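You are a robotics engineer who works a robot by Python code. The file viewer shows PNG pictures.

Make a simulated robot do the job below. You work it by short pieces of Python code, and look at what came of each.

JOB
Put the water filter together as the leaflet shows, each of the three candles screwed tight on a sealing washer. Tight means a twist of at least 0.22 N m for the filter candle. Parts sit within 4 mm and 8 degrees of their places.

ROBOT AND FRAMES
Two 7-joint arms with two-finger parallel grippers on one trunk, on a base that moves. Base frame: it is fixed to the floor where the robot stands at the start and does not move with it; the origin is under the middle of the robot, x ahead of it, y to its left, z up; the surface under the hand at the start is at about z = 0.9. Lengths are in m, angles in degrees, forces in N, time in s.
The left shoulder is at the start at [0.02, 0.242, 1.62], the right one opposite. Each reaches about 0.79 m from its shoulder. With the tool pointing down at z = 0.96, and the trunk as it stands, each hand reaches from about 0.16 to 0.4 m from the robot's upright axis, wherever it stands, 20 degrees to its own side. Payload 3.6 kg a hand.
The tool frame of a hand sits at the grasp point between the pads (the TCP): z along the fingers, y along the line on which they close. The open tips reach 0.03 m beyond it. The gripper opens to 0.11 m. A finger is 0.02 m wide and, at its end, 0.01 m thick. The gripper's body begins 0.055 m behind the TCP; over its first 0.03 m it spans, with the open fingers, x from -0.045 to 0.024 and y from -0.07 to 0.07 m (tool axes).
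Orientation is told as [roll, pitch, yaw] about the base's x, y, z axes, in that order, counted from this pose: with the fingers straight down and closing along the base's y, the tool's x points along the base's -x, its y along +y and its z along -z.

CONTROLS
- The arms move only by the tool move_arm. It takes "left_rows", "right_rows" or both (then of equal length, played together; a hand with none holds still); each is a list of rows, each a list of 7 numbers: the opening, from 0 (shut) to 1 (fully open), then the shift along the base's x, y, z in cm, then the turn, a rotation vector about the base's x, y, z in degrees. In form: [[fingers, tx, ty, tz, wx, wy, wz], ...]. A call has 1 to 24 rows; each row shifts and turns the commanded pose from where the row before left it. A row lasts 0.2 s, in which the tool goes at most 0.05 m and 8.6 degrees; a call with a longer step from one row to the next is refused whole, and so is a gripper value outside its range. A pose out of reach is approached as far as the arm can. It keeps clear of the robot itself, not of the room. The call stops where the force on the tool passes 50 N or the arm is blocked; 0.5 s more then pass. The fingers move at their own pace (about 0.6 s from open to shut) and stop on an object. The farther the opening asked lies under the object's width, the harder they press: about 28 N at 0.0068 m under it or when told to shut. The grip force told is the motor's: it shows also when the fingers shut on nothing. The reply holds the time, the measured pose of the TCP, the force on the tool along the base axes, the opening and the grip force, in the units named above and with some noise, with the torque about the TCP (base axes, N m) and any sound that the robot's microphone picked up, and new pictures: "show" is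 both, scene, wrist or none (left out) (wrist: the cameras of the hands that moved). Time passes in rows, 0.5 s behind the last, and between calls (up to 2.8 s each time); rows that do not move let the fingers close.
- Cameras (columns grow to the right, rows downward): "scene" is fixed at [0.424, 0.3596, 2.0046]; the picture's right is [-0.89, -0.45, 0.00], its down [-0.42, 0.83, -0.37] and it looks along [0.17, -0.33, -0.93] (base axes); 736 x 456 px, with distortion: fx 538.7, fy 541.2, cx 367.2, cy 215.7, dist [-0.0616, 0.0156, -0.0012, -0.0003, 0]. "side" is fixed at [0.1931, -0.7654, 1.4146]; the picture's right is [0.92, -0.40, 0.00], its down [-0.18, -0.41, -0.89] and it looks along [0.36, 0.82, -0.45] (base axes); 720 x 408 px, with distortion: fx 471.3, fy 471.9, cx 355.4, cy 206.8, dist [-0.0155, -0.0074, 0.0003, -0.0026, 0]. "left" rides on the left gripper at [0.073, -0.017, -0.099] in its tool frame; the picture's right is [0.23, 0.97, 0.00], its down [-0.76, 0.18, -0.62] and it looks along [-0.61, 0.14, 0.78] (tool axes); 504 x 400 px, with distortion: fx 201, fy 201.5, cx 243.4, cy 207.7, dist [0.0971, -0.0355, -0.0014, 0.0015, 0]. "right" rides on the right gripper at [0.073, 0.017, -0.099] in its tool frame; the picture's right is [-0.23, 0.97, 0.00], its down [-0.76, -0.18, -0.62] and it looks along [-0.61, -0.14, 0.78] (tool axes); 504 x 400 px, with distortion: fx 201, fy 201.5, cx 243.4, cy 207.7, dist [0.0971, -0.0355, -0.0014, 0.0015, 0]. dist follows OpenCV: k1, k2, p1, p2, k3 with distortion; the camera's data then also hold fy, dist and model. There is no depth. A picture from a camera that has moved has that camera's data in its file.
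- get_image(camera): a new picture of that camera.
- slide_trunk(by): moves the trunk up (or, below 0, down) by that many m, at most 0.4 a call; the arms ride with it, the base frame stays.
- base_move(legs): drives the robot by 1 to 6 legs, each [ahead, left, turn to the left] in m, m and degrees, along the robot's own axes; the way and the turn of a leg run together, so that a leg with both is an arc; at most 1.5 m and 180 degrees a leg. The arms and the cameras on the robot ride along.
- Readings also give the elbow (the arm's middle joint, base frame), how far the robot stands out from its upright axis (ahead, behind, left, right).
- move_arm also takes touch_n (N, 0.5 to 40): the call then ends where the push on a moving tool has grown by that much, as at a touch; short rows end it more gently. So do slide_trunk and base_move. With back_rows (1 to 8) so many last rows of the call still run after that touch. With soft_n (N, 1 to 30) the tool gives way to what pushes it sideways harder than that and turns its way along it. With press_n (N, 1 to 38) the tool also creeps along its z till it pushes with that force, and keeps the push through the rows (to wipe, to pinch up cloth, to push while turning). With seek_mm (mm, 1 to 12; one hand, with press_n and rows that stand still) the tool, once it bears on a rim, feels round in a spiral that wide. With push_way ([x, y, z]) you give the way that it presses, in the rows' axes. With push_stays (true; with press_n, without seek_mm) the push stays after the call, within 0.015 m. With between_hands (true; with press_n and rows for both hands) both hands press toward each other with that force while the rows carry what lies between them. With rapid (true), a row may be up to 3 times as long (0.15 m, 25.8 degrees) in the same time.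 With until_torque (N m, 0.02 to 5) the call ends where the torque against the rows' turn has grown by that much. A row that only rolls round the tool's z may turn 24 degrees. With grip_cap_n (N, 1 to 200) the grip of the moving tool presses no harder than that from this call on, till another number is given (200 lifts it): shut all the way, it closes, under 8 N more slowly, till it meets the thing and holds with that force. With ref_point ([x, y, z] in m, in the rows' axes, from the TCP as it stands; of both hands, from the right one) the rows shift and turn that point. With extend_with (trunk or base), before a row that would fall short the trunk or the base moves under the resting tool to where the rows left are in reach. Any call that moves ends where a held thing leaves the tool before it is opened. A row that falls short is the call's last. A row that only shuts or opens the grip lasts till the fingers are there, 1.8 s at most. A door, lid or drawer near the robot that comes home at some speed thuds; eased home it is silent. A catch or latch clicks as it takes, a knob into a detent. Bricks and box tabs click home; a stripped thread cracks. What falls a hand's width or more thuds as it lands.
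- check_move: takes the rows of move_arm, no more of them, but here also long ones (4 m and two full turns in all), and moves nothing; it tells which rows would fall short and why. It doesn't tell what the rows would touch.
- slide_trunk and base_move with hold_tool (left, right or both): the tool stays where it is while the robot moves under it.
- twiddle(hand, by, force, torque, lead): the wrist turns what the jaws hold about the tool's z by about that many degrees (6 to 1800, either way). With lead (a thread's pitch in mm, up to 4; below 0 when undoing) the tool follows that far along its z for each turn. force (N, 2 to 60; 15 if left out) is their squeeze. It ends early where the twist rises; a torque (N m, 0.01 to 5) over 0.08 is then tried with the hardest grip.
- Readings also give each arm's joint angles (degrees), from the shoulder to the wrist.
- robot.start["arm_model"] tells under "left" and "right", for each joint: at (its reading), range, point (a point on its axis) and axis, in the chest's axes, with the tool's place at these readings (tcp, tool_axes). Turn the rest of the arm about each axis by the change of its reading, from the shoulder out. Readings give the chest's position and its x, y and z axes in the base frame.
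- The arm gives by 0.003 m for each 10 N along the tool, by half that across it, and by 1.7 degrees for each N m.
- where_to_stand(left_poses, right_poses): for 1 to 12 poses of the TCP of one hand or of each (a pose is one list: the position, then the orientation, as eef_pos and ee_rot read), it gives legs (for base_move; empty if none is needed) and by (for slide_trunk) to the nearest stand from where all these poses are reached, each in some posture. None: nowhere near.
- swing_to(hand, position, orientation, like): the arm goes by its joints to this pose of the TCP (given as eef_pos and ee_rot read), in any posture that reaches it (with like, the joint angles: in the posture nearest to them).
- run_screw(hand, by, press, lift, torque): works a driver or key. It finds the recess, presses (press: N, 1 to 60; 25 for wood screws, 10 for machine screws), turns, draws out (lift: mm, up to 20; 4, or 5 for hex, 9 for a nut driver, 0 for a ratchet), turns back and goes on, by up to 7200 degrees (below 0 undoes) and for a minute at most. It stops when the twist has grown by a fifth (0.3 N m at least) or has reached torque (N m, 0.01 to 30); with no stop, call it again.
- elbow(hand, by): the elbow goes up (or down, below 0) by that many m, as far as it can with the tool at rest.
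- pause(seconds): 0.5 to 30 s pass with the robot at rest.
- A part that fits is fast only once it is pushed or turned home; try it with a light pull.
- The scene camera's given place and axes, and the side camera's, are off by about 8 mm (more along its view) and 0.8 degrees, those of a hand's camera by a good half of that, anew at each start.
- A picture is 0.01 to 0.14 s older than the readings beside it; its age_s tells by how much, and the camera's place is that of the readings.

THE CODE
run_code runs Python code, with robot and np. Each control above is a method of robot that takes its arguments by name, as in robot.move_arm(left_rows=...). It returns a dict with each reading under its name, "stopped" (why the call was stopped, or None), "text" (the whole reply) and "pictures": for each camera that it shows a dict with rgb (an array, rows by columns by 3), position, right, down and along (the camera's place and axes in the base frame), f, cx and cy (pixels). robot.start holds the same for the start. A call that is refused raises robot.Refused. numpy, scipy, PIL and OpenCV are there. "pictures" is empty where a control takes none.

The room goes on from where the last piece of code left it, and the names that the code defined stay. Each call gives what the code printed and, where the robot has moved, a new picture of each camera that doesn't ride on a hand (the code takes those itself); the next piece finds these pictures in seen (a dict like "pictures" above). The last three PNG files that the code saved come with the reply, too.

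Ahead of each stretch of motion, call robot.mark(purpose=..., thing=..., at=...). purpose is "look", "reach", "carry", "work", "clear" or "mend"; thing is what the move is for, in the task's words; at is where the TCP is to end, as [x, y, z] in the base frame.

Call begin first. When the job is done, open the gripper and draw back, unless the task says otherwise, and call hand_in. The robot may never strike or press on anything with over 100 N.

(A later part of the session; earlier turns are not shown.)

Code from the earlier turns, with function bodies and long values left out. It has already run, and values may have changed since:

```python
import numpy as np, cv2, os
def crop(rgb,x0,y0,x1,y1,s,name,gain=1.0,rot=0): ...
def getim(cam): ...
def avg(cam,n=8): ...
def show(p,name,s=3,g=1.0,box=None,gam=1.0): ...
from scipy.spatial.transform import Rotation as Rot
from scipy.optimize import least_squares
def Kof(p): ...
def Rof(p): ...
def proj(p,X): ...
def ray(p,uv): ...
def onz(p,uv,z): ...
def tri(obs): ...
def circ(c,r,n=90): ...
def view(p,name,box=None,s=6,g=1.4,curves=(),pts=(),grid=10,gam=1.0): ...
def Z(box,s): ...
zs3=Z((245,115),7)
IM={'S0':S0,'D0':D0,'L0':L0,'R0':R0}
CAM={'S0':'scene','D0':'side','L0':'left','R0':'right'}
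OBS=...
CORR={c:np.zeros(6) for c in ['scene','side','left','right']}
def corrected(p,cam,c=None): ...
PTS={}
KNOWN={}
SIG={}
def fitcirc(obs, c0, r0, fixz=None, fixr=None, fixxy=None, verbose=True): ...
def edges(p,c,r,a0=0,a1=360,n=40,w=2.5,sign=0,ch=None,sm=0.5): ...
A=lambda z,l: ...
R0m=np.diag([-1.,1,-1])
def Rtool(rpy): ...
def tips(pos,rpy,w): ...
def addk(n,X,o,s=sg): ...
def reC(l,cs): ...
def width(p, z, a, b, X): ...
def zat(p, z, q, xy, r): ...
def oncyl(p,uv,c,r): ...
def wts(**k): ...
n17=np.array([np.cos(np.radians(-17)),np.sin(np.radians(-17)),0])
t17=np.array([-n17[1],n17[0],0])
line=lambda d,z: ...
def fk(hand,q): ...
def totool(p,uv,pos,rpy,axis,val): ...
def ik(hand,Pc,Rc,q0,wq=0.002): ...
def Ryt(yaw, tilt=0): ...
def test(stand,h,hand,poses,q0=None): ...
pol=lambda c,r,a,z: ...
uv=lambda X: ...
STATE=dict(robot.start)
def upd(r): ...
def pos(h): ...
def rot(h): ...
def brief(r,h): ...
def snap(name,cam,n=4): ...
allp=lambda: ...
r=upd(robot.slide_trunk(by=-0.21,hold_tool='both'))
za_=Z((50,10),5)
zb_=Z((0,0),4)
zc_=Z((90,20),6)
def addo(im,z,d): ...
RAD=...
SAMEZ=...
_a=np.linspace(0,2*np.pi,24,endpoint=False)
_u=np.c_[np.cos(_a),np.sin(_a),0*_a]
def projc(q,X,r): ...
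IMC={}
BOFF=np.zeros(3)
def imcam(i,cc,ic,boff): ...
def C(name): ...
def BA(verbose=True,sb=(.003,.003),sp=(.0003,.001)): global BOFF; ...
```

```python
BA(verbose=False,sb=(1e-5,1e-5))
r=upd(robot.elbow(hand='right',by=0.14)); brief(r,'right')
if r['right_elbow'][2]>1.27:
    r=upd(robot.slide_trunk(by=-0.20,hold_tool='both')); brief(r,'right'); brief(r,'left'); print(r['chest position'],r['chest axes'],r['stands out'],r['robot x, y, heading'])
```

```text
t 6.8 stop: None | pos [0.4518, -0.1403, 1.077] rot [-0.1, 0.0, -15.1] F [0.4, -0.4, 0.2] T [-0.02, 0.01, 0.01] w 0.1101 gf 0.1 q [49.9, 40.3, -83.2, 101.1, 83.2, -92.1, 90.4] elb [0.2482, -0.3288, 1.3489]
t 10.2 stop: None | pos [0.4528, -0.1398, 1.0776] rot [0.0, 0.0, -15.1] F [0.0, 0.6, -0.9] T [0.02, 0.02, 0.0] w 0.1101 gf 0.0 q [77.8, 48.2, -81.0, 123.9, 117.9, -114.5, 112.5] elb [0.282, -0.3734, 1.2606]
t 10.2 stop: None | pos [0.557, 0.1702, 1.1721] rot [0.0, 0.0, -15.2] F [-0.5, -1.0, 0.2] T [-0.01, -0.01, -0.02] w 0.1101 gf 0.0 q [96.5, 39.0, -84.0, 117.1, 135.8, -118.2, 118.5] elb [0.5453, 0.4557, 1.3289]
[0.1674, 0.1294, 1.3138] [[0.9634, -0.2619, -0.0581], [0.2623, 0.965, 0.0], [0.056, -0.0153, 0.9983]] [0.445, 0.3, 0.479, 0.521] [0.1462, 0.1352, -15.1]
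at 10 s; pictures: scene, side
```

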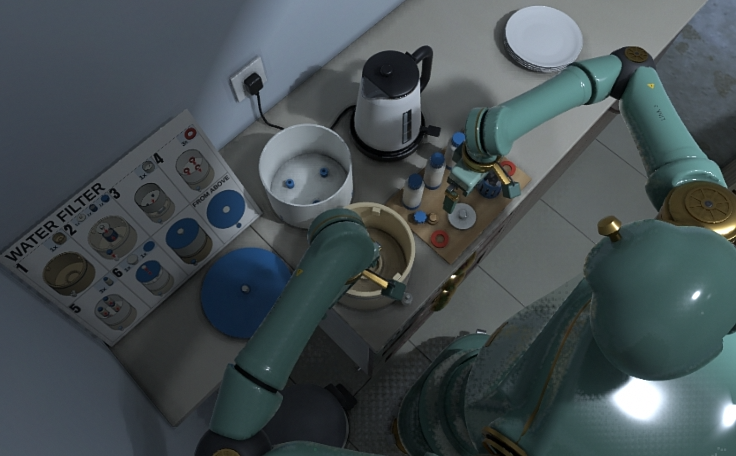

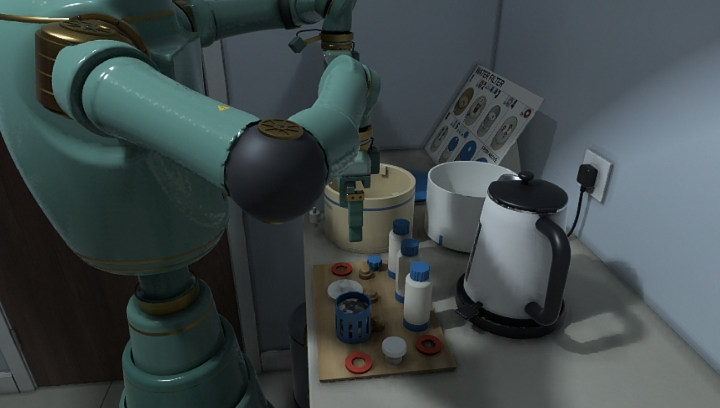

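```python
def yt(h):
    R=rot(h)@R0m.T  # = Rz(yaw) Ry(-tilt) Rx(roll)
    e=Rot.from_matrix(R).as_euler('xyz',degrees=True); return e[2],-e[1],e[0]
YAW={'left':-15.,'right':-15.}; GRIP={'left':1.,'right':1.}
def Rst(s): return Rot.from_euler('xyz',[s[6],-s[4],s[3]],degrees=True).as_matrix()@R0m
def plan(h,wps,v=0.04,a=7.5,blend=0.05,N=None,ease=1.0):
    y,t,ro=yt(h); y+=360*np.round((YAW[h]-y)/360)
    W=[np.r_[pos(h),y,t,GRIP[h],ro]]
    for w in wps:
        s=W[-1].copy(); s[6]=w.get('roll',0)
        if 'p' in w: s[:3]=w['p']
        if 'd' in w: s[:3]+=w['d']
        s[3]=w.get('yaw',s[3]); s[4]=w.get('tilt',s[4]); s[5]=w.get('g',s[5]); W.append(s)
    W=np.array(W); dense=[W[0]]
    ln=lambda p,q:max(np.linalg.norm(q[:3]-p[:3]),np.linalg.norm((q-p)[[3,4,6]])/a*v,1e-6)
    for i in range(1,len(W)):
        if i<len(W)-1:
            b=wps[i-1].get('b',blend)
            f0=min(.5,b/ln(W[i-1],W[i])); f1=min(.5,b/ln(W[i],W[i+1]))
            p0=W[i]+(W[i-1]-W[i])*f0; p1=W[i]+(W[i+1]-W[i])*f1
            st_=dense[-1]; dense+= [st_+(p0-st_)*u for u in np.linspace(0,1,30)[1:]]
            dense+=[(1-u)**2*p0+2*u*(1-u)*W[i]+u*u*p1 for u in np.linspace(0,1,30)[1:]]
        else:
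            st_=dense[-1]; dense+= [st_+(W[i]-st_)*u for u in np.linspace(0,1,30)[1:]]
    dense=np.array(dense); ds=np.array([ln(p,q)/v for p,q in zip(dense[:-1],dense[1:])]); S_=np.r_[0,np.cumsum(ds)]
    n=N or max(2,int(np.ceil(S_[-1]+ease*1.0)))
    wgt=np.ones(n)
    if ease and n>=3: wgt[0]=wgt[-1]=.5
    if ease and n>=8 and (n-1.5)>=S_[-1]: wgt[1]=wgt[-2]=.85; wgt[0]=wgt[-1]=.4
    sk=np.cumsum(wgt)/wgt.sum()*S_[-1]
    Q=np.array([np.interp(sk,S_,dense[:,k]) for k in range(7)]).T
    rows=[]; pp=W[0][:3]; Rp=rot(h)
    for s in Q:
        Rn=Rst(s); rows.append([float(np.clip(s[5],0,1))]+((s[:3]-pp)*100).tolist()+np.degrees(Rot.from_matrix(Rn@Rp.T).as_rotvec()).tolist()); pp=s[:3]; Rp=Rn
    return rows,Q
def run(h,rows,quiet=False,**k):
    r=upd(robot.move_arm(**{h+'_rows':[[float(x) for x in w] for w in rows]},**k)); GRIP[h]=rows[-1][0]
    y=yt(h)[0]; ex=YAW[h]+(sum(w[6] for w in rows) if not r['stopped'] else 0); YAW[h]=y+360*np.round((ex-y)/360)
    if not quiet: brief(r,h)
    return r
def go(h,wps,v=0.04,a=7.5,blend=.05,check=True,hold=0,**k):
    rows,Q=plan(h,wps,v,a,blend); rows+= [[rows[-1][0],0,0,0,0,0,0]]*hold
    if check and len(rows)<=24:
        c=robot.check_move(**{h+'_rows':rows})['text']
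        if 'short' in c and 'no row' not in c.lower() and 'would fall short' in c: print('CHECK',c); return None
    for i in range(0,len(rows),24):
        r=run(h,rows[i:i+24],**k)
        if r['stopped']: break
    print('   err mm',np.round((pos(h)-Q[-1][:3])*1000,1),'rows',len(rows)); return r
B=PTS['basket']
wr=[dict(p=[B[0],B[1],1.055],yaw=-15,tilt=0,g=.75,b=.04),dict(p=[B[0],B[1],1.02])]
wl=[dict(p=[.69,.285,1.14],yaw=-30,tilt=0,g=.33)]
rr_,_=plan('right',wr,N=7); rl_,_=plan('left',wl,N=7)
print(np.round(rr_,2)); print(robot.check_move(right_rows=rr_,left_rows=rl_)['text'])
robot.mark(purpose='reach',thing='mineral basket',at=[float(B[0]),float(B[1]),.97])
r=upd(robot.move_arm(right_rows=rr_,left_rows=rl_)); GRIP.update(left=.33,right=.75); YAW['left']=-30
brief(r,'right'); brief(r,'left'); print(r['stands out'],r['chest position'])
snap('R4','right'); snap('L4','left')
view(C('R4'),'a.png',(100,20,420,260),4,g=1.4,pts=allp(),curves=[circ(B,.0275,40)])
view(C('L4'),'b.png',(0,0,400,260),3,g=1.4,pts=allp(),grid=20)
```

```text
[[ 0.97 -0.4  -1.05 -0.24  0.    0.    0.01]
 [ 0.92 -0.79 -2.1  -0.47  0.    0.    0.02]
 [ 0.87 -0.79 -2.1  -0.47  0.    0.    0.02]
 [ 0.82 -0.79 -2.09 -0.5   0.    0.    0.02]
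 [ 0.77 -0.74 -1.95 -0.92  0.    0.    0.02]
 [ 0.75 -0.29 -0.76 -2.01  0.    0.    0.01]
 [ 0.75  0.    0.   -1.14  0.    0.    0.  ]]
every row is in reach
t 12.4 stop: None | pos [0.4155, -0.241, 1.0209] rot [0.2, 0.1, -15.1] F [0.5, 0.1, -0.2] T [0.0, 0.01, 0.02] w 0.0824 gf 0.0 q [65.2, 66.2, -77.2, 123.5, 105.8, -102.8, 88.7] elb [0.1811, -0.4103, 1.2437]
    ["left joints allow a turn about the tool's z of: [270.0, -110.0]", "right joints allow a turn about the tool's z of: [80.0, -260.0]"]
t 12.4 stop: None | pos [0.69, 0.2851, 1.1416] rot [-0.1, 0.2, -30.0] F [0.0, 0.2, 0.7] T [-0.01, 0.05, -0.02] w 0.0358 gf 0.0 q [84.9, 50.4, -74.1, 95.5, 129.0, -124.2, 72.6] elb [0.5215, 0.5146, 1.2842]
    ["left joints allow a turn about the tool's z of: [270.0, -110.0]", "right joints allow a turn about the tool's z of: [80.0, -260.0]"]
[0.538, 0.3, 0.537, 0.584] [0.1691, 0.1282, 1.3101]
at 12 s; pictures: scene, side, a.png, b.png
```

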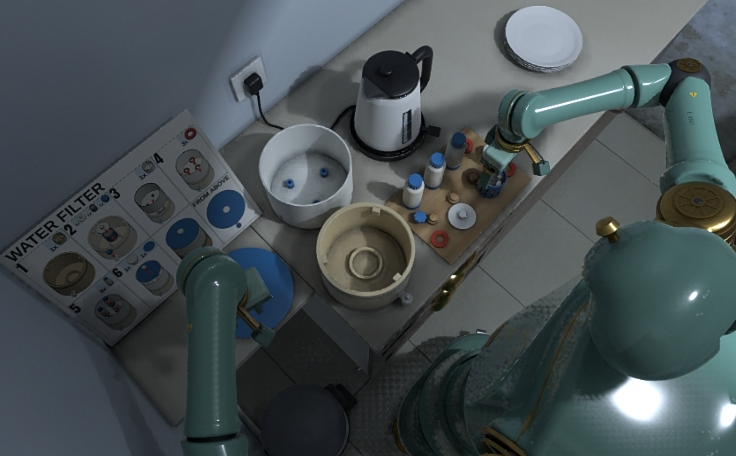

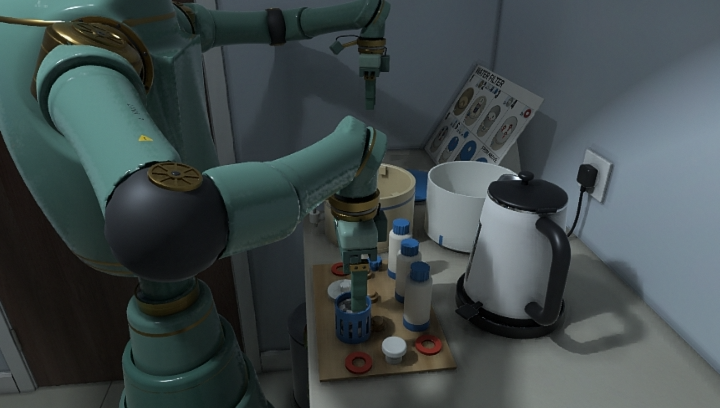

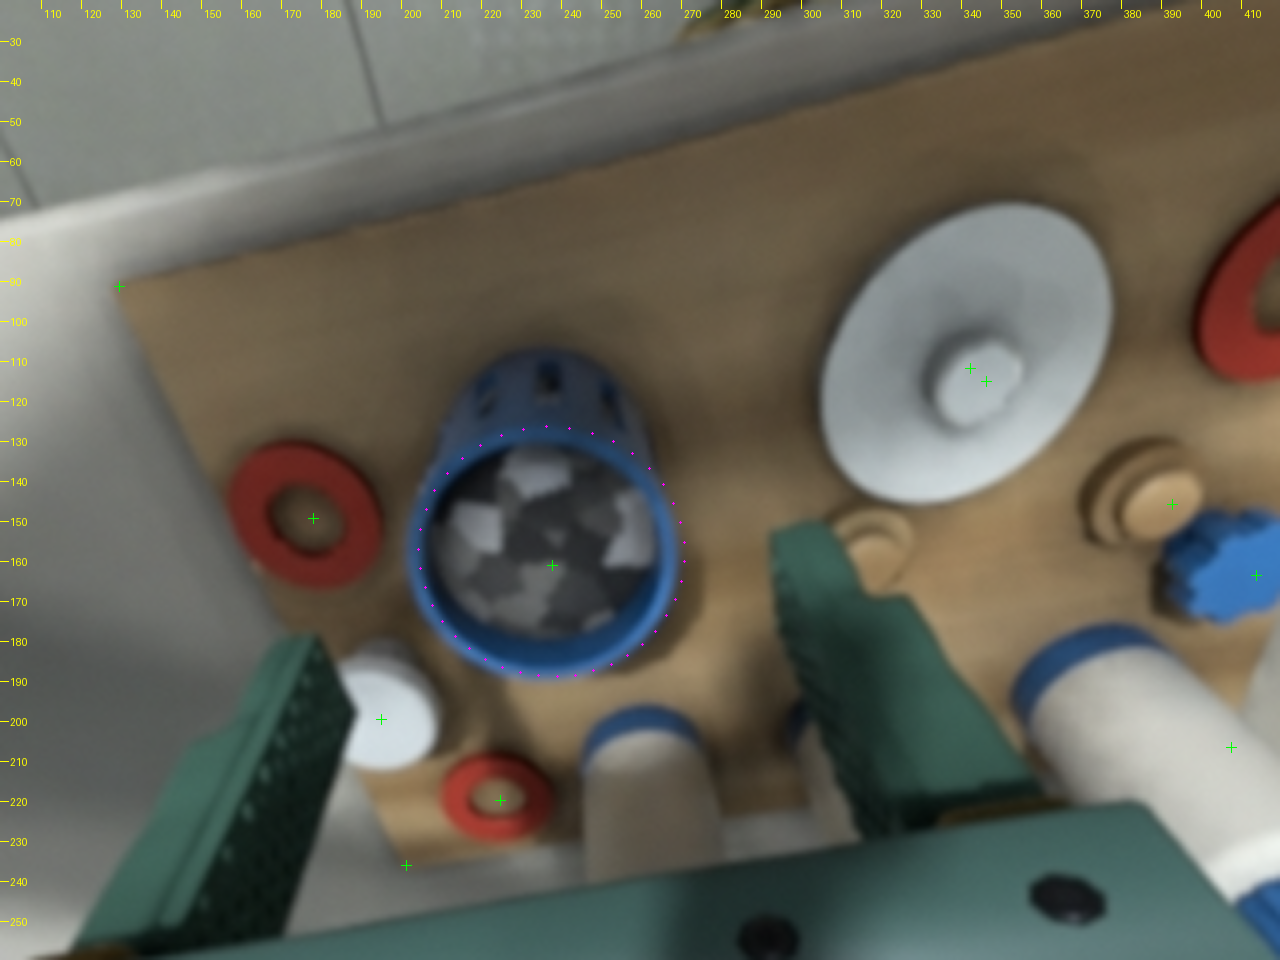

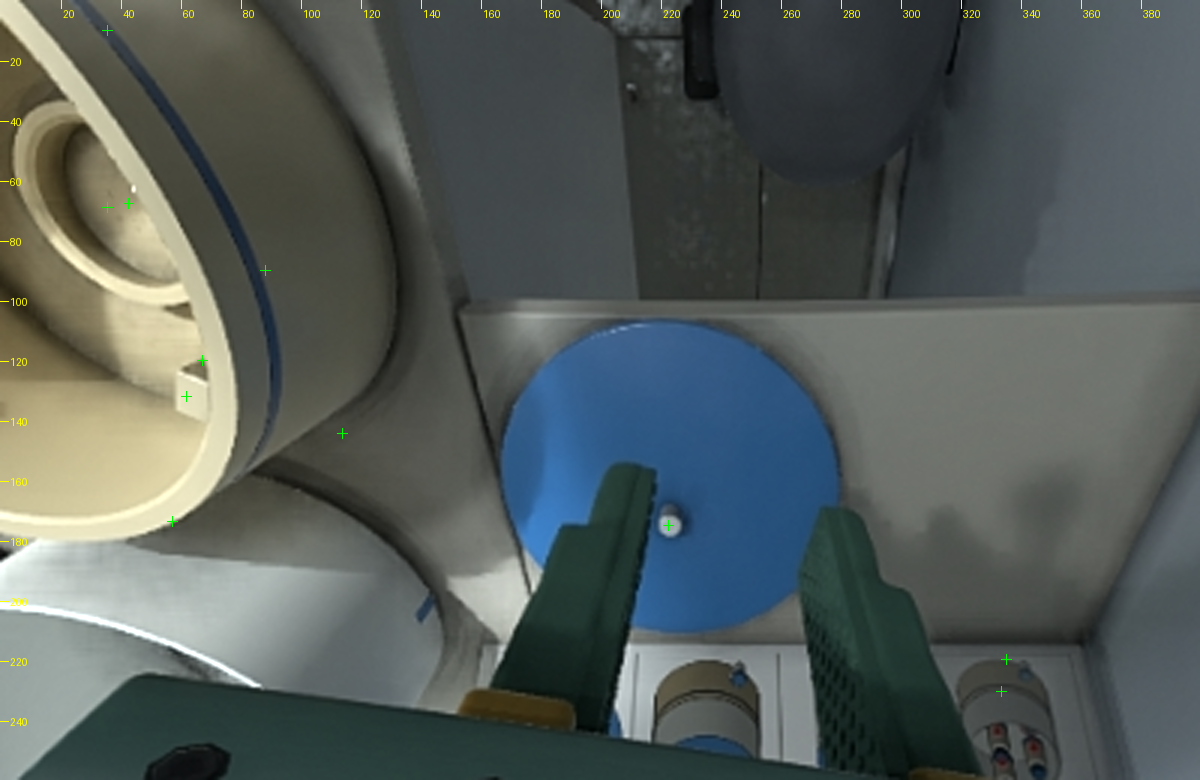

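```python
uvz=lambda X:np.round(np.c_[np.atleast_2d(X)@n17,np.atleast_2d(X)@t17,np.atleast_2d(X)[:,2]],3)
print('wall',uvz(onz(C('L4'),(np.array([[1088,640],[1198,425]])+.5)/3-.5,.9025)),uvz(onz(C('S0'),[[172,427],[110,349]],.9025)),'elbow',uvz(STATE['left_elbow']))
za_=Z((100,20),4); zb_=Z((0,0),3)
addo('R4',za_,dict(basket=(543,554),w2=(305,515),w3=(497,796),capd=(967,354),caph=(979,385),bNR=(115,286),bFR=(404,868),peg1=(1163,505),knob=(385,713)))
addo('L4',zb_,dict(lidpin=(670,525),lug1=(191,394)))
BA(verbose=2,sb=(1e-5,1e-5))
for p in ([.74,.25,1.13],[.75,.24,1.12]):
    Rc=np.array(STATE['chest axes']).T; o=np.array(STATE['chest position'])
    q,e,a=ik('left',Rc.T@(np.array(p)-o),Rc.T@Ryt(-30),np.array(STATE['left_joint angles'])); print(q,e,uvz(Rc@fk('left',q)[2][3]+o))
```

```text
wall [[0.783 0.718 0.902]
 [0.634 0.72  0.902]] [[0.574 0.719 0.902]
 [0.784 0.718 0.902]] elbow [[0.348 0.645 1.284]]
cost 79.50735096746504 BOFF [-0. -0. -0.] [0. 0. 0.]
scene [  3.6  -1.8 -14.2] [-0.61  0.03  0.89]
side [  0.5  -6.6 -11.5] [ 0.39  0.24 -0.15]
left [-0.8  1.9  7.6] [ 0.04  0.34 -0.04]
right [ 3.5 -0.1 -5.2] [ 0.69 -0.41 -0.33]
S0 rms 0.25 [] [0. 0. 0. 0. 0. 0.]
D0 rms 0.22 [] [0. 0. 0. 0. 0. 0.]
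R0 rms 0.32 [('bNL', [-0.2, 1.1])] [ 0.3 -0.   0.2  0.1 -0.9 -0.7]
L0 rms 0.20 [] [-0.2 -0.1 -0.  -0.6  0.5 -0.3]
R1 rms 0.23 [] [-0.   0.2  0.2  1.1  0.2  0.1]
R3 rms 0.35 [('caph', [-0.4, 1.0])] [-0.7 -0.2 -0.2 -0.8  1.2  0.4]
R4 rms 0.51 [('knob', [-1.8, 0.7])] [ 0.3 -0.  -0.2  0.  -0.7 -0. ]
L3 rms 0.25 [] [ 0.2  0.1  0.1  0.4 -0.5 -0. ]
L4 rms 0.13 [] [-0.1  0.1 -0.   0.1  0.2  0.3]
cA [ 0.5578 -0.1276  1.0167] [0.7 0.6 0.8]
cB [ 0.5378 -0.1945  1.0168] [0.7 0.6 0.8]
cC [ 0.518  -0.2611  1.0166] [0.7 0.6 0.8]
knob [ 0.4475 -0.3163  0.9338] [0.7 0.8 1. ]
basket [ 0.415  -0.2413  0.9674] [0.5 0.6 0.9]
w1 [ 0.4623 -0.0744  0.9118] [0.6 0.6 1. ]
w2 [ 0.396  -0.3053  0.9119] [0.7 0.7 1. ]
w3 [ 0.5078 -0.3147  0.9116] [0.9 0.8 1. ]
tapknob [ 0.5213 -0.0952  0.9298] [0.7 0.6 1.1]
caph [ 0.4412 -0.1446  0.9274] [0.6 0.5 1.1]
capd [ 0.441  -0.1443  0.9166] [0.6 0.5 1. ]
peg1 [ 0.4954 -0.1091  0.9226] [0.7 0.6 1.1]
bFR [ 0.5248 -0.3684  0.9056] [0.9 0.9 1.1]
bNR [ 0.3347 -0.3105  0.9056] [0.7 0.8 1. ]
bNL [ 0.4175 -0.0331  0.9053] [0.7 0.6 1.1]
stem [0.4657 0.0883 0.9649] [0.6 0.6 1. ]
lidpin [0.774  0.221  0.9319] [1.4 0.9 2.2]
ring [0.5779 0.0544 0.9291] [1.1 1.1 2.9]
lug0 [0.4992 0.0782 1.0238] [0.5 0.5 0.8]
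ccorner [0.4713 0.2019 0.8991] [1.1 1.4 1.8]
bFL [ 0.6109 -0.0896  0.9055] [1.2 0.8 1.2]
lug1 [0.6394 0.1114 1.0237] [0.7 0.7 0.9]
lug2 [ 0.5974 -0.0267  1.0237] [0.7 0.9 0.9]
[  84.4638   39.5283  -73.2345   79.0057  123.9682 -123.5067   65.8801] 0.0036380985376170878 [[0.387 0.599 1.277]]
[  83.6971   36.7035  -73.0866   74.8557  121.6126 -122.0996   63.5374] 0.004944883011005823 [[0.395 0.587 1.273]]
at 12 s; pictures: none, as the robot has not moved
```

```python
del OBS['knob']['R4']
B=PTS['basket']
rr_,_=plan('right',[dict(p=[B[0],B[1],.968],yaw=-15,g=.72)],N=5); rl_,_=plan('left',[dict(p=[.752,.243,1.12],yaw=-30)],N=5)
r=upd(robot.move_arm(right_rows=rr_,left_rows=rl_)); GRIP['right']=.72
brief(r,'right'); brief(r,'left'); print(r['stands out'],r['chest position'],B)
if not r['stopped'] and np.linalg.norm(pos('right')[:2]-B[:2])<.002:
    r=run('right',[[0,0,0,0,0,0,0]])
snap('R5','right'); snap('L5','left')
view(C('R5'),'a.png',(120,40,400,260),4,g=1.4,pts=allp(),curves=[circ(B,.0275,40)])
view(C('L5'),'b.png',(0,0,400,260),3,g=1.4,pts=allp(),grid=20)
```

```text
t 14.1 stop: None | pos [0.4145, -0.2417, 0.9681] rot [-0.1, 0.2, -15.1] F [0.0, 0.2, 0.4] T [0.03, 0.0, 0.01] w 0.0799 gf 0.2 q [58.3, 64.0, -78.7, 119.2, 95.7, -95.7, 84.6] elb [0.1818, -0.4033, 1.2202]
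    ["left joints allow a turn about the tool's z of: [250.0, -120.0]", "right joints allow a turn about the tool's z of: [80.0, -250.0]"]
t 14.1 stop: None | pos [0.752, 0.2426, 1.1185] rot [0.1, 0.2, -30.0] F [0.1, -0.1, -0.4] T [0.02, -0.01, 0.03] w 0.0358 gf 0.1 q [83.5, 36.4, -72.9, 73.8, 121.2, -122.2, 62.8] elb [0.5489, 0.4466, 1.2723]
    ["left joints allow a turn about the tool's z of: [250.0, -120.0]", "right joints allow a turn about the tool's z of: [80.0, -250.0]"]
[0.609, 0.3, 0.478, 0.578] [0.1691, 0.1282, 1.3101] [ 0.415  -0.2413  0.9674]
t 15.1 stop: None | pos [0.4147, -0.2421, 0.9682] rot [-0.1, 0.3, -15.1] F [-0.7, 0.2, 1.6] T [-0.03, -0.04, 0.01] w 0.0561 gf 27.7 q [58.3, 64.0, -78.7, 119.1, 95.8, -95.7, 84.5] elb [0.1818, -0.4033, 1.2202]
    ["right joints allow a turn about the tool's z of: [80.0, -250.0]"]
at 15 s; pictures: scene, side, a.png, b.png
```

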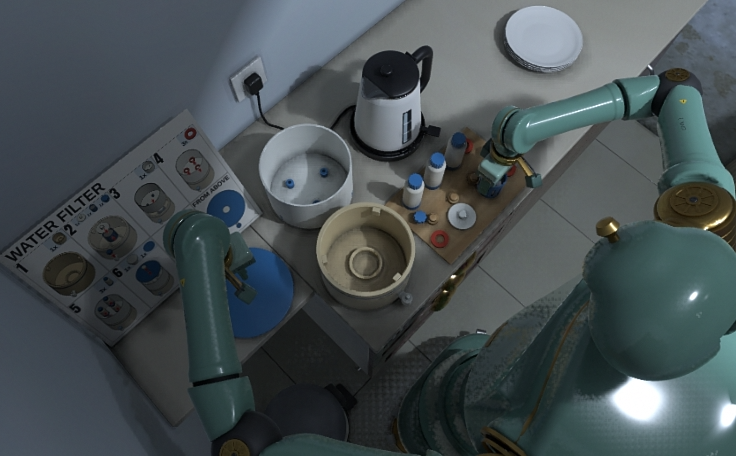

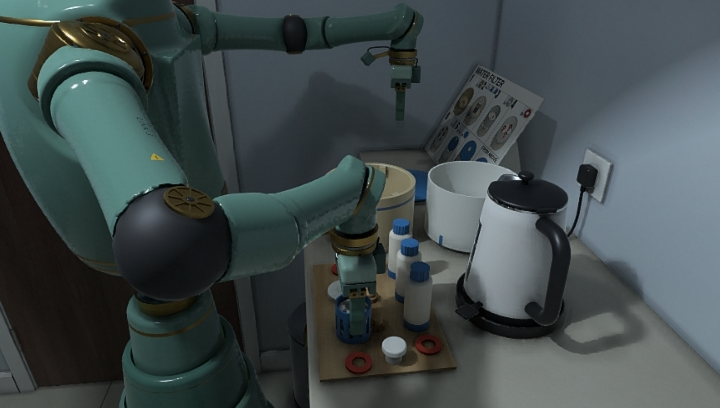

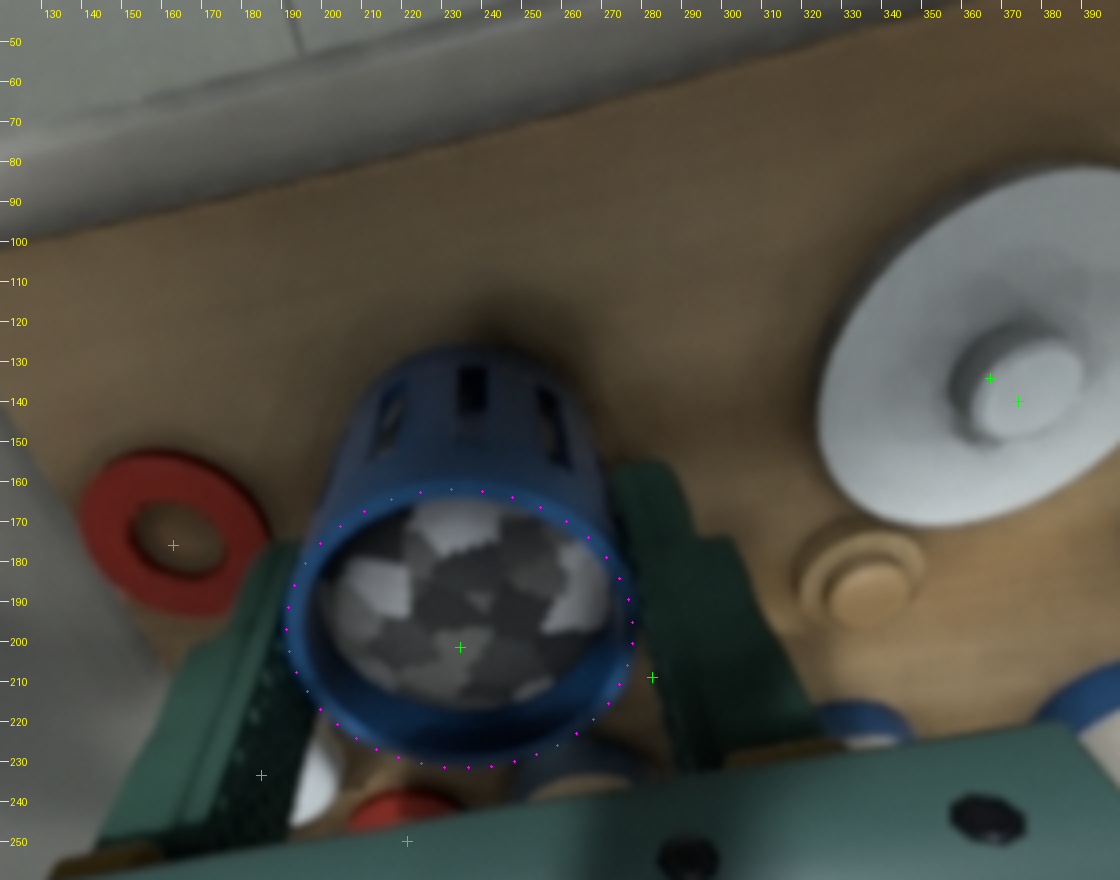

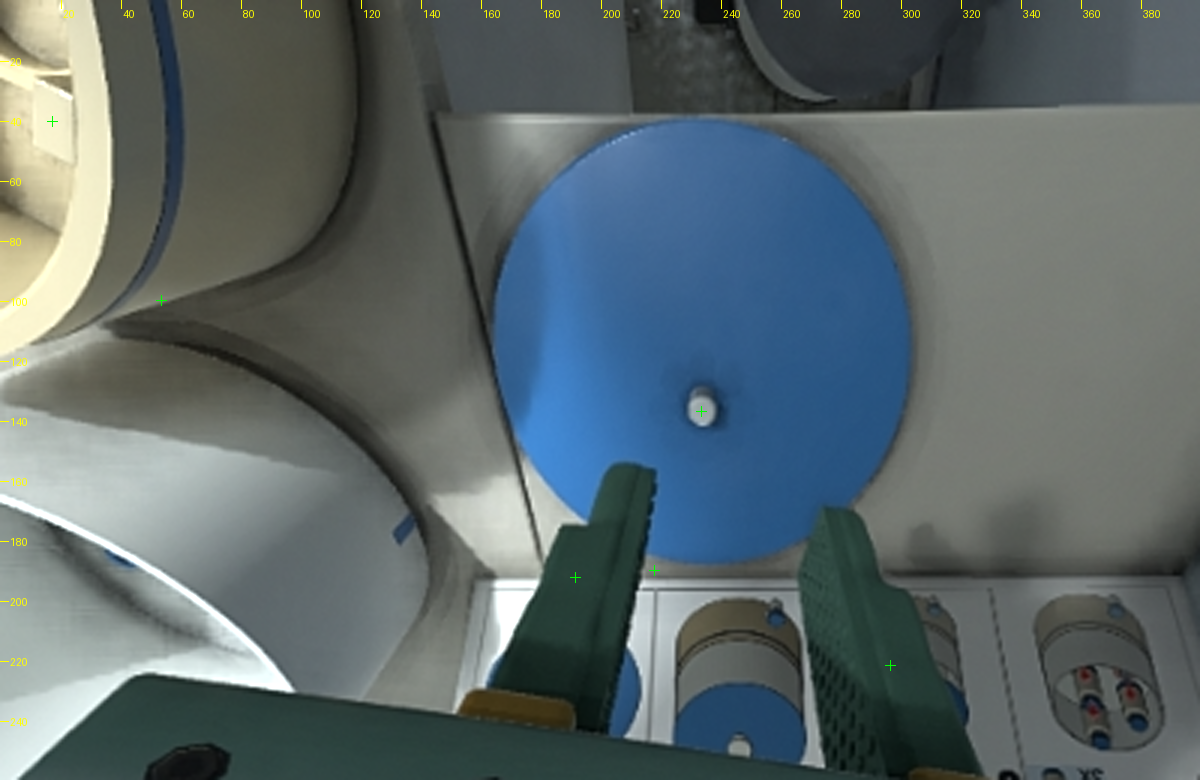

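```python
def efit(spec,c,r,it=2,**k):
    for j in range(it):
        obs=[(C(i),edges(C(i),c,r,a0,a1,n=max(8,int(abs(a1-a0)/6)),w=(2.5 if j==0 else 1.3),ch=ch)) for i,a0,a1,ch in spec]
        obs=[o for o in obs if len(o[1])]
        c,r=fitcirc(obs,c,r,verbose=(j==it-1),**k)
    return c,r,obs
cL=np.array([.5785,.054,1.0237])
dk=[-1,-1,-1]
cL,rL,ob=efit([('L3',-100,100,None),('L4',-10,60,None),('S0',-180,0,dk),('R1',20,100,None),('D1',-20,160,None)],cL,.096)
cR,rR,ob2=efit([('L3',0,360,dk),('R1',-90,150,dk),('S0',0,360,dk)],np.array([.578,.054,.929]),.0355)
cRi,rRi,ob3=efit([('L3',0,360,[1,1,1]),('R1',-90,150,[1,1,1]),('S0',0,360,[1,1,1])],np.array([.578,.054,.929]),.029)
view(C('L3'),'a.png',(40,20,250,220),6,curves=[circ(cL,rL),circ(cR,rR,40),circ(cRi,rRi,40),circ(cL,.0885),circ([*cR[:2],.912],.0885)])
view(C('L4'),'b.png',(0,0,160,220),6,g=1.1,curves=[circ(cL,rL),circ(cR,rR,40),circ(cRi,rRi,40),circ([*cR[:2],.912],rRi,40),circ([*cL[:2],.902],rL)])
```

```text
c [0.5788 0.0541 1.0245] r 0.0968 rms 0.37
c [0.578  0.0542 0.9288] r 0.0348 rms 0.20
c [0.5783 0.0541 0.9258] r 0.0289 rms 0.43
at 15 s; pictures: a.png, b.png
```

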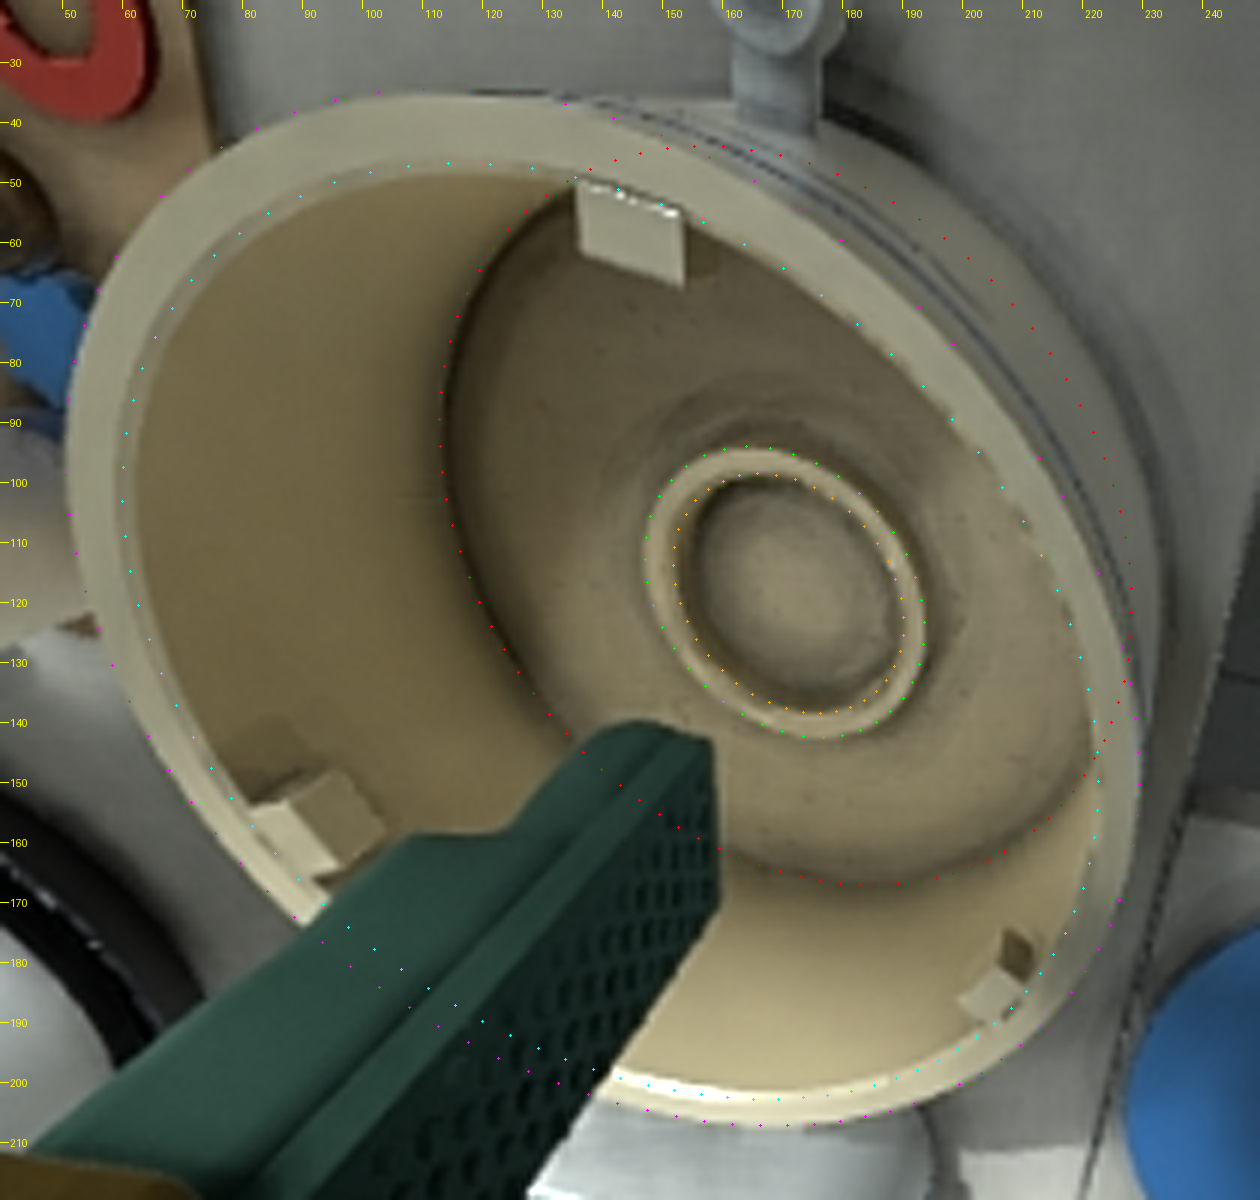

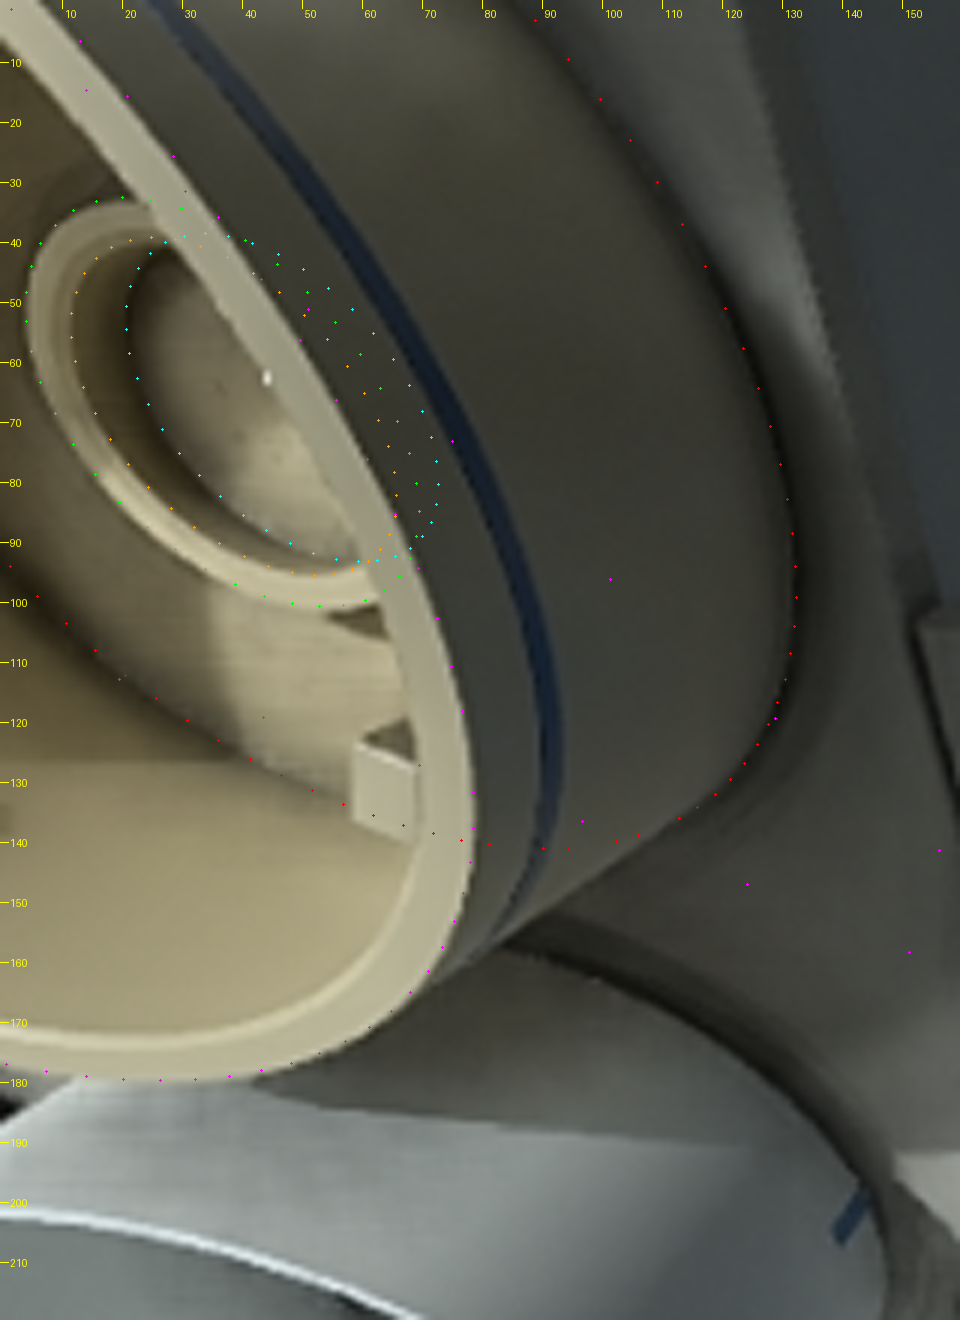

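```python
cT=np.array([.5784,.0542])
robot.mark(purpose='carry',thing='mineral basket',at=[.578,.054,.974])
r=go('right',[dict(p=[.425,-.222,1.11],b=.07),dict(p=[*cT,1.115],b=.04),dict(p=[*cT,1.003])],hold=2)
snap('R6','right'); snap('S6','scene')
pb=pos('right')
view(C('R6'),'a.png',(120,40,400,260),4,g=1.4,curves=[circ([*cT,.9285],.035,60),circ([*pb[:2],pb[2]-.0627],.028,40),circ([*pb[:2],pb[2]-.001],.028,40)])
```

```text
t 18.6 stop: None | pos [0.5775, 0.0544, 1.0019] rot [-0.1, 0.3, -15.1] F [-0.2, -0.2, -1.6] T [-0.04, 0.02, 0.0] w 0.0561 gf 28.1 q [73.1, 4.1, -85.2, 79.9, 104.8, -109.1, 110.0] elb [0.4073, -0.178, 1.2057]
    ["right joints allow a turn about the tool's z of: [100.0, -280.0]"]
   err mm [-0.9  0.2 -1.1] rows 17
at 19 s; pictures: scene, side, a.png
```

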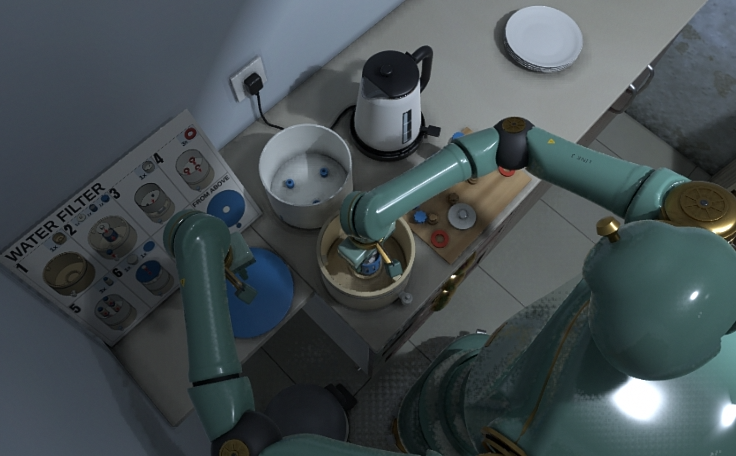

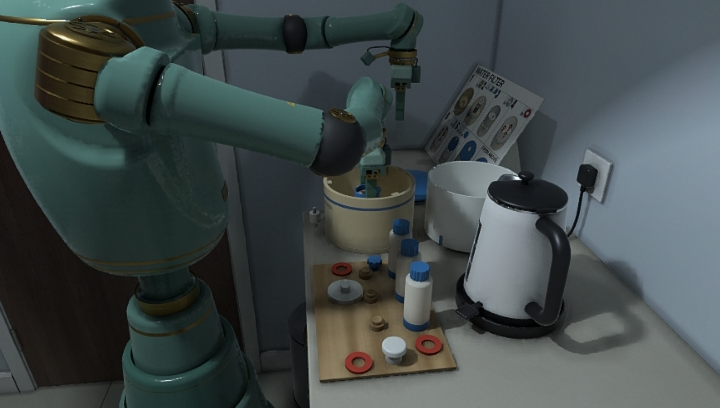

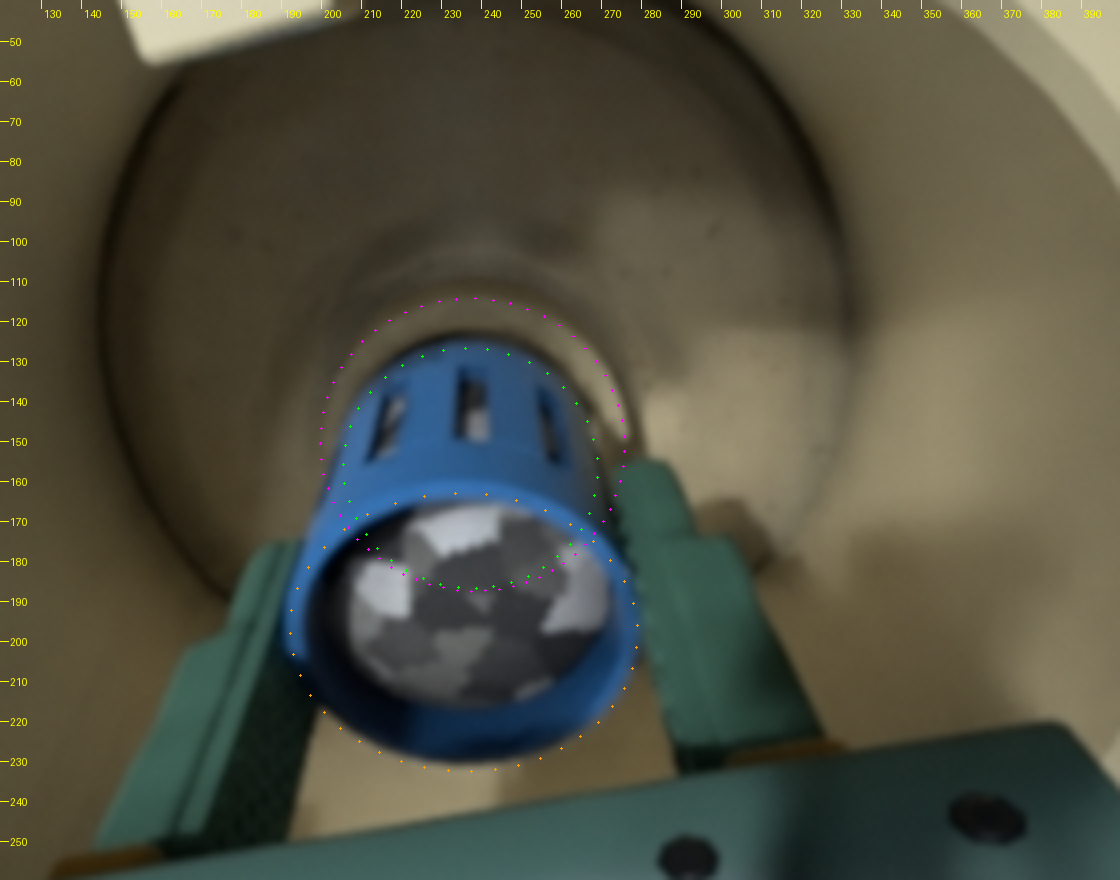

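```python
c1,r1,o1=efit([('R6',100,250,dk)],np.array([*cT,.9285]),.035,fixz=.9285,fixr=.035)
c2,r2,o2=efit([('R6',110,240,[0,0,-1])],np.array([*pb[:2],pb[2]-.0627]),.028,fixz=pb[2]-.0627,fixr=.028)
c3,r3,o3=efit([('R6',-70,45,[0,0,-1]),('R6',130,210,[0,0,-1])],np.array([*pb[:2],pb[2]-.001]),.028,fixr=.028)
c4,r4,o4=efit([('R6',60,120,dk),('R6',215,270,dk)],np.array([*cT,.912]),.087,fixz=.912)
view(C('R6'),'a.png',(180,100,300,240),8,g=1.4,curves=[o1[0][1],o2[0][1],o3[0][1],o3[1][1]])
print(pb)
```

```text
c [0.5782 0.055  0.9285] r 0.0350 rms 0.25
c [0.5763 0.0546 0.9392] r 0.0280 rms 0.26
c [0.5761 0.0536 1.0032] r 0.0280 rms 0.36
c [0.5783 0.055  0.912 ] r 0.0850 rms 0.40
[0.5775 0.0544 1.0019]
at 19 s; pictures: a.png
```

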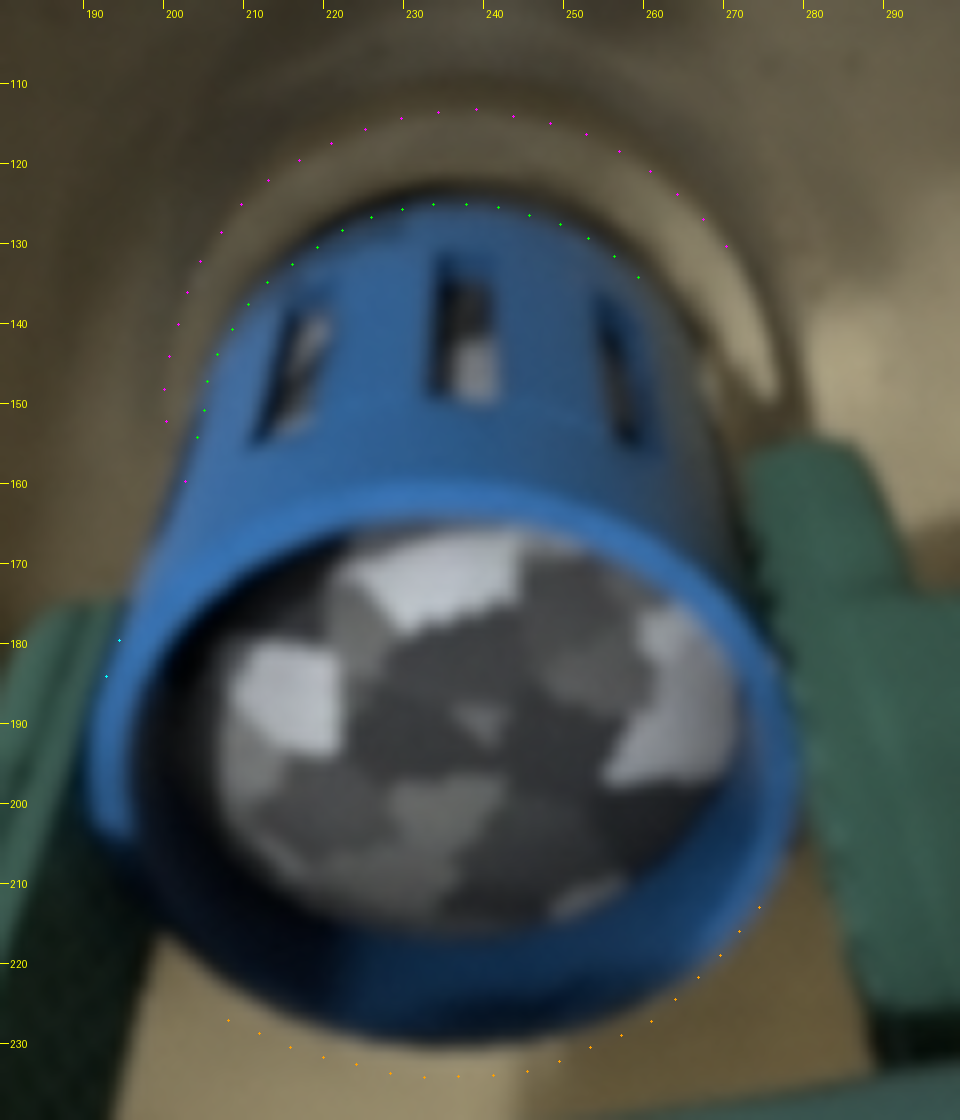

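```python
rows=[[0,.12,.02,-.45,0,0,0],[0,.06,.01,-.45,0,0,0]]+[[0,0,0,-.45,0,0,0]]*6
r=run('right',rows,touch_n=8)
snap('R7','right'); pb=pos('right')
view(C('R7'),'a.png',(120,40,400,260),4,g=1.4,curves=[circ([*cT,.9285],.035,60)])
```

```text
t 20.9 stop: stopped in row 8 (right hand): the force on the tool changed by as much as was asked; the commanded pose now lies on the row's line, as far along as the tool got | pos [0.5797, 0.0547, 0.9711] rot [-0.2, 0.2, -15.1] F [1.1, -1.9, -0.7] T [-0.06, -0.02, -0.02] w 0.0561 gf 27.6 q [69.9, 3.0, -85.8, 76.2, 100.1, -105.8, 106.4] elb [0.4038, -0.1724, 1.1894]
    ["right joints allow a turn about the tool's z of: [70.0, -280.0]", "stopped in row 8 (right hand): the force on the tool changed by as much as was asked; the commanded pose now lies on the row's line, as far along as the tool got"]
at 21 s; pictures: scene, side, a.png
```

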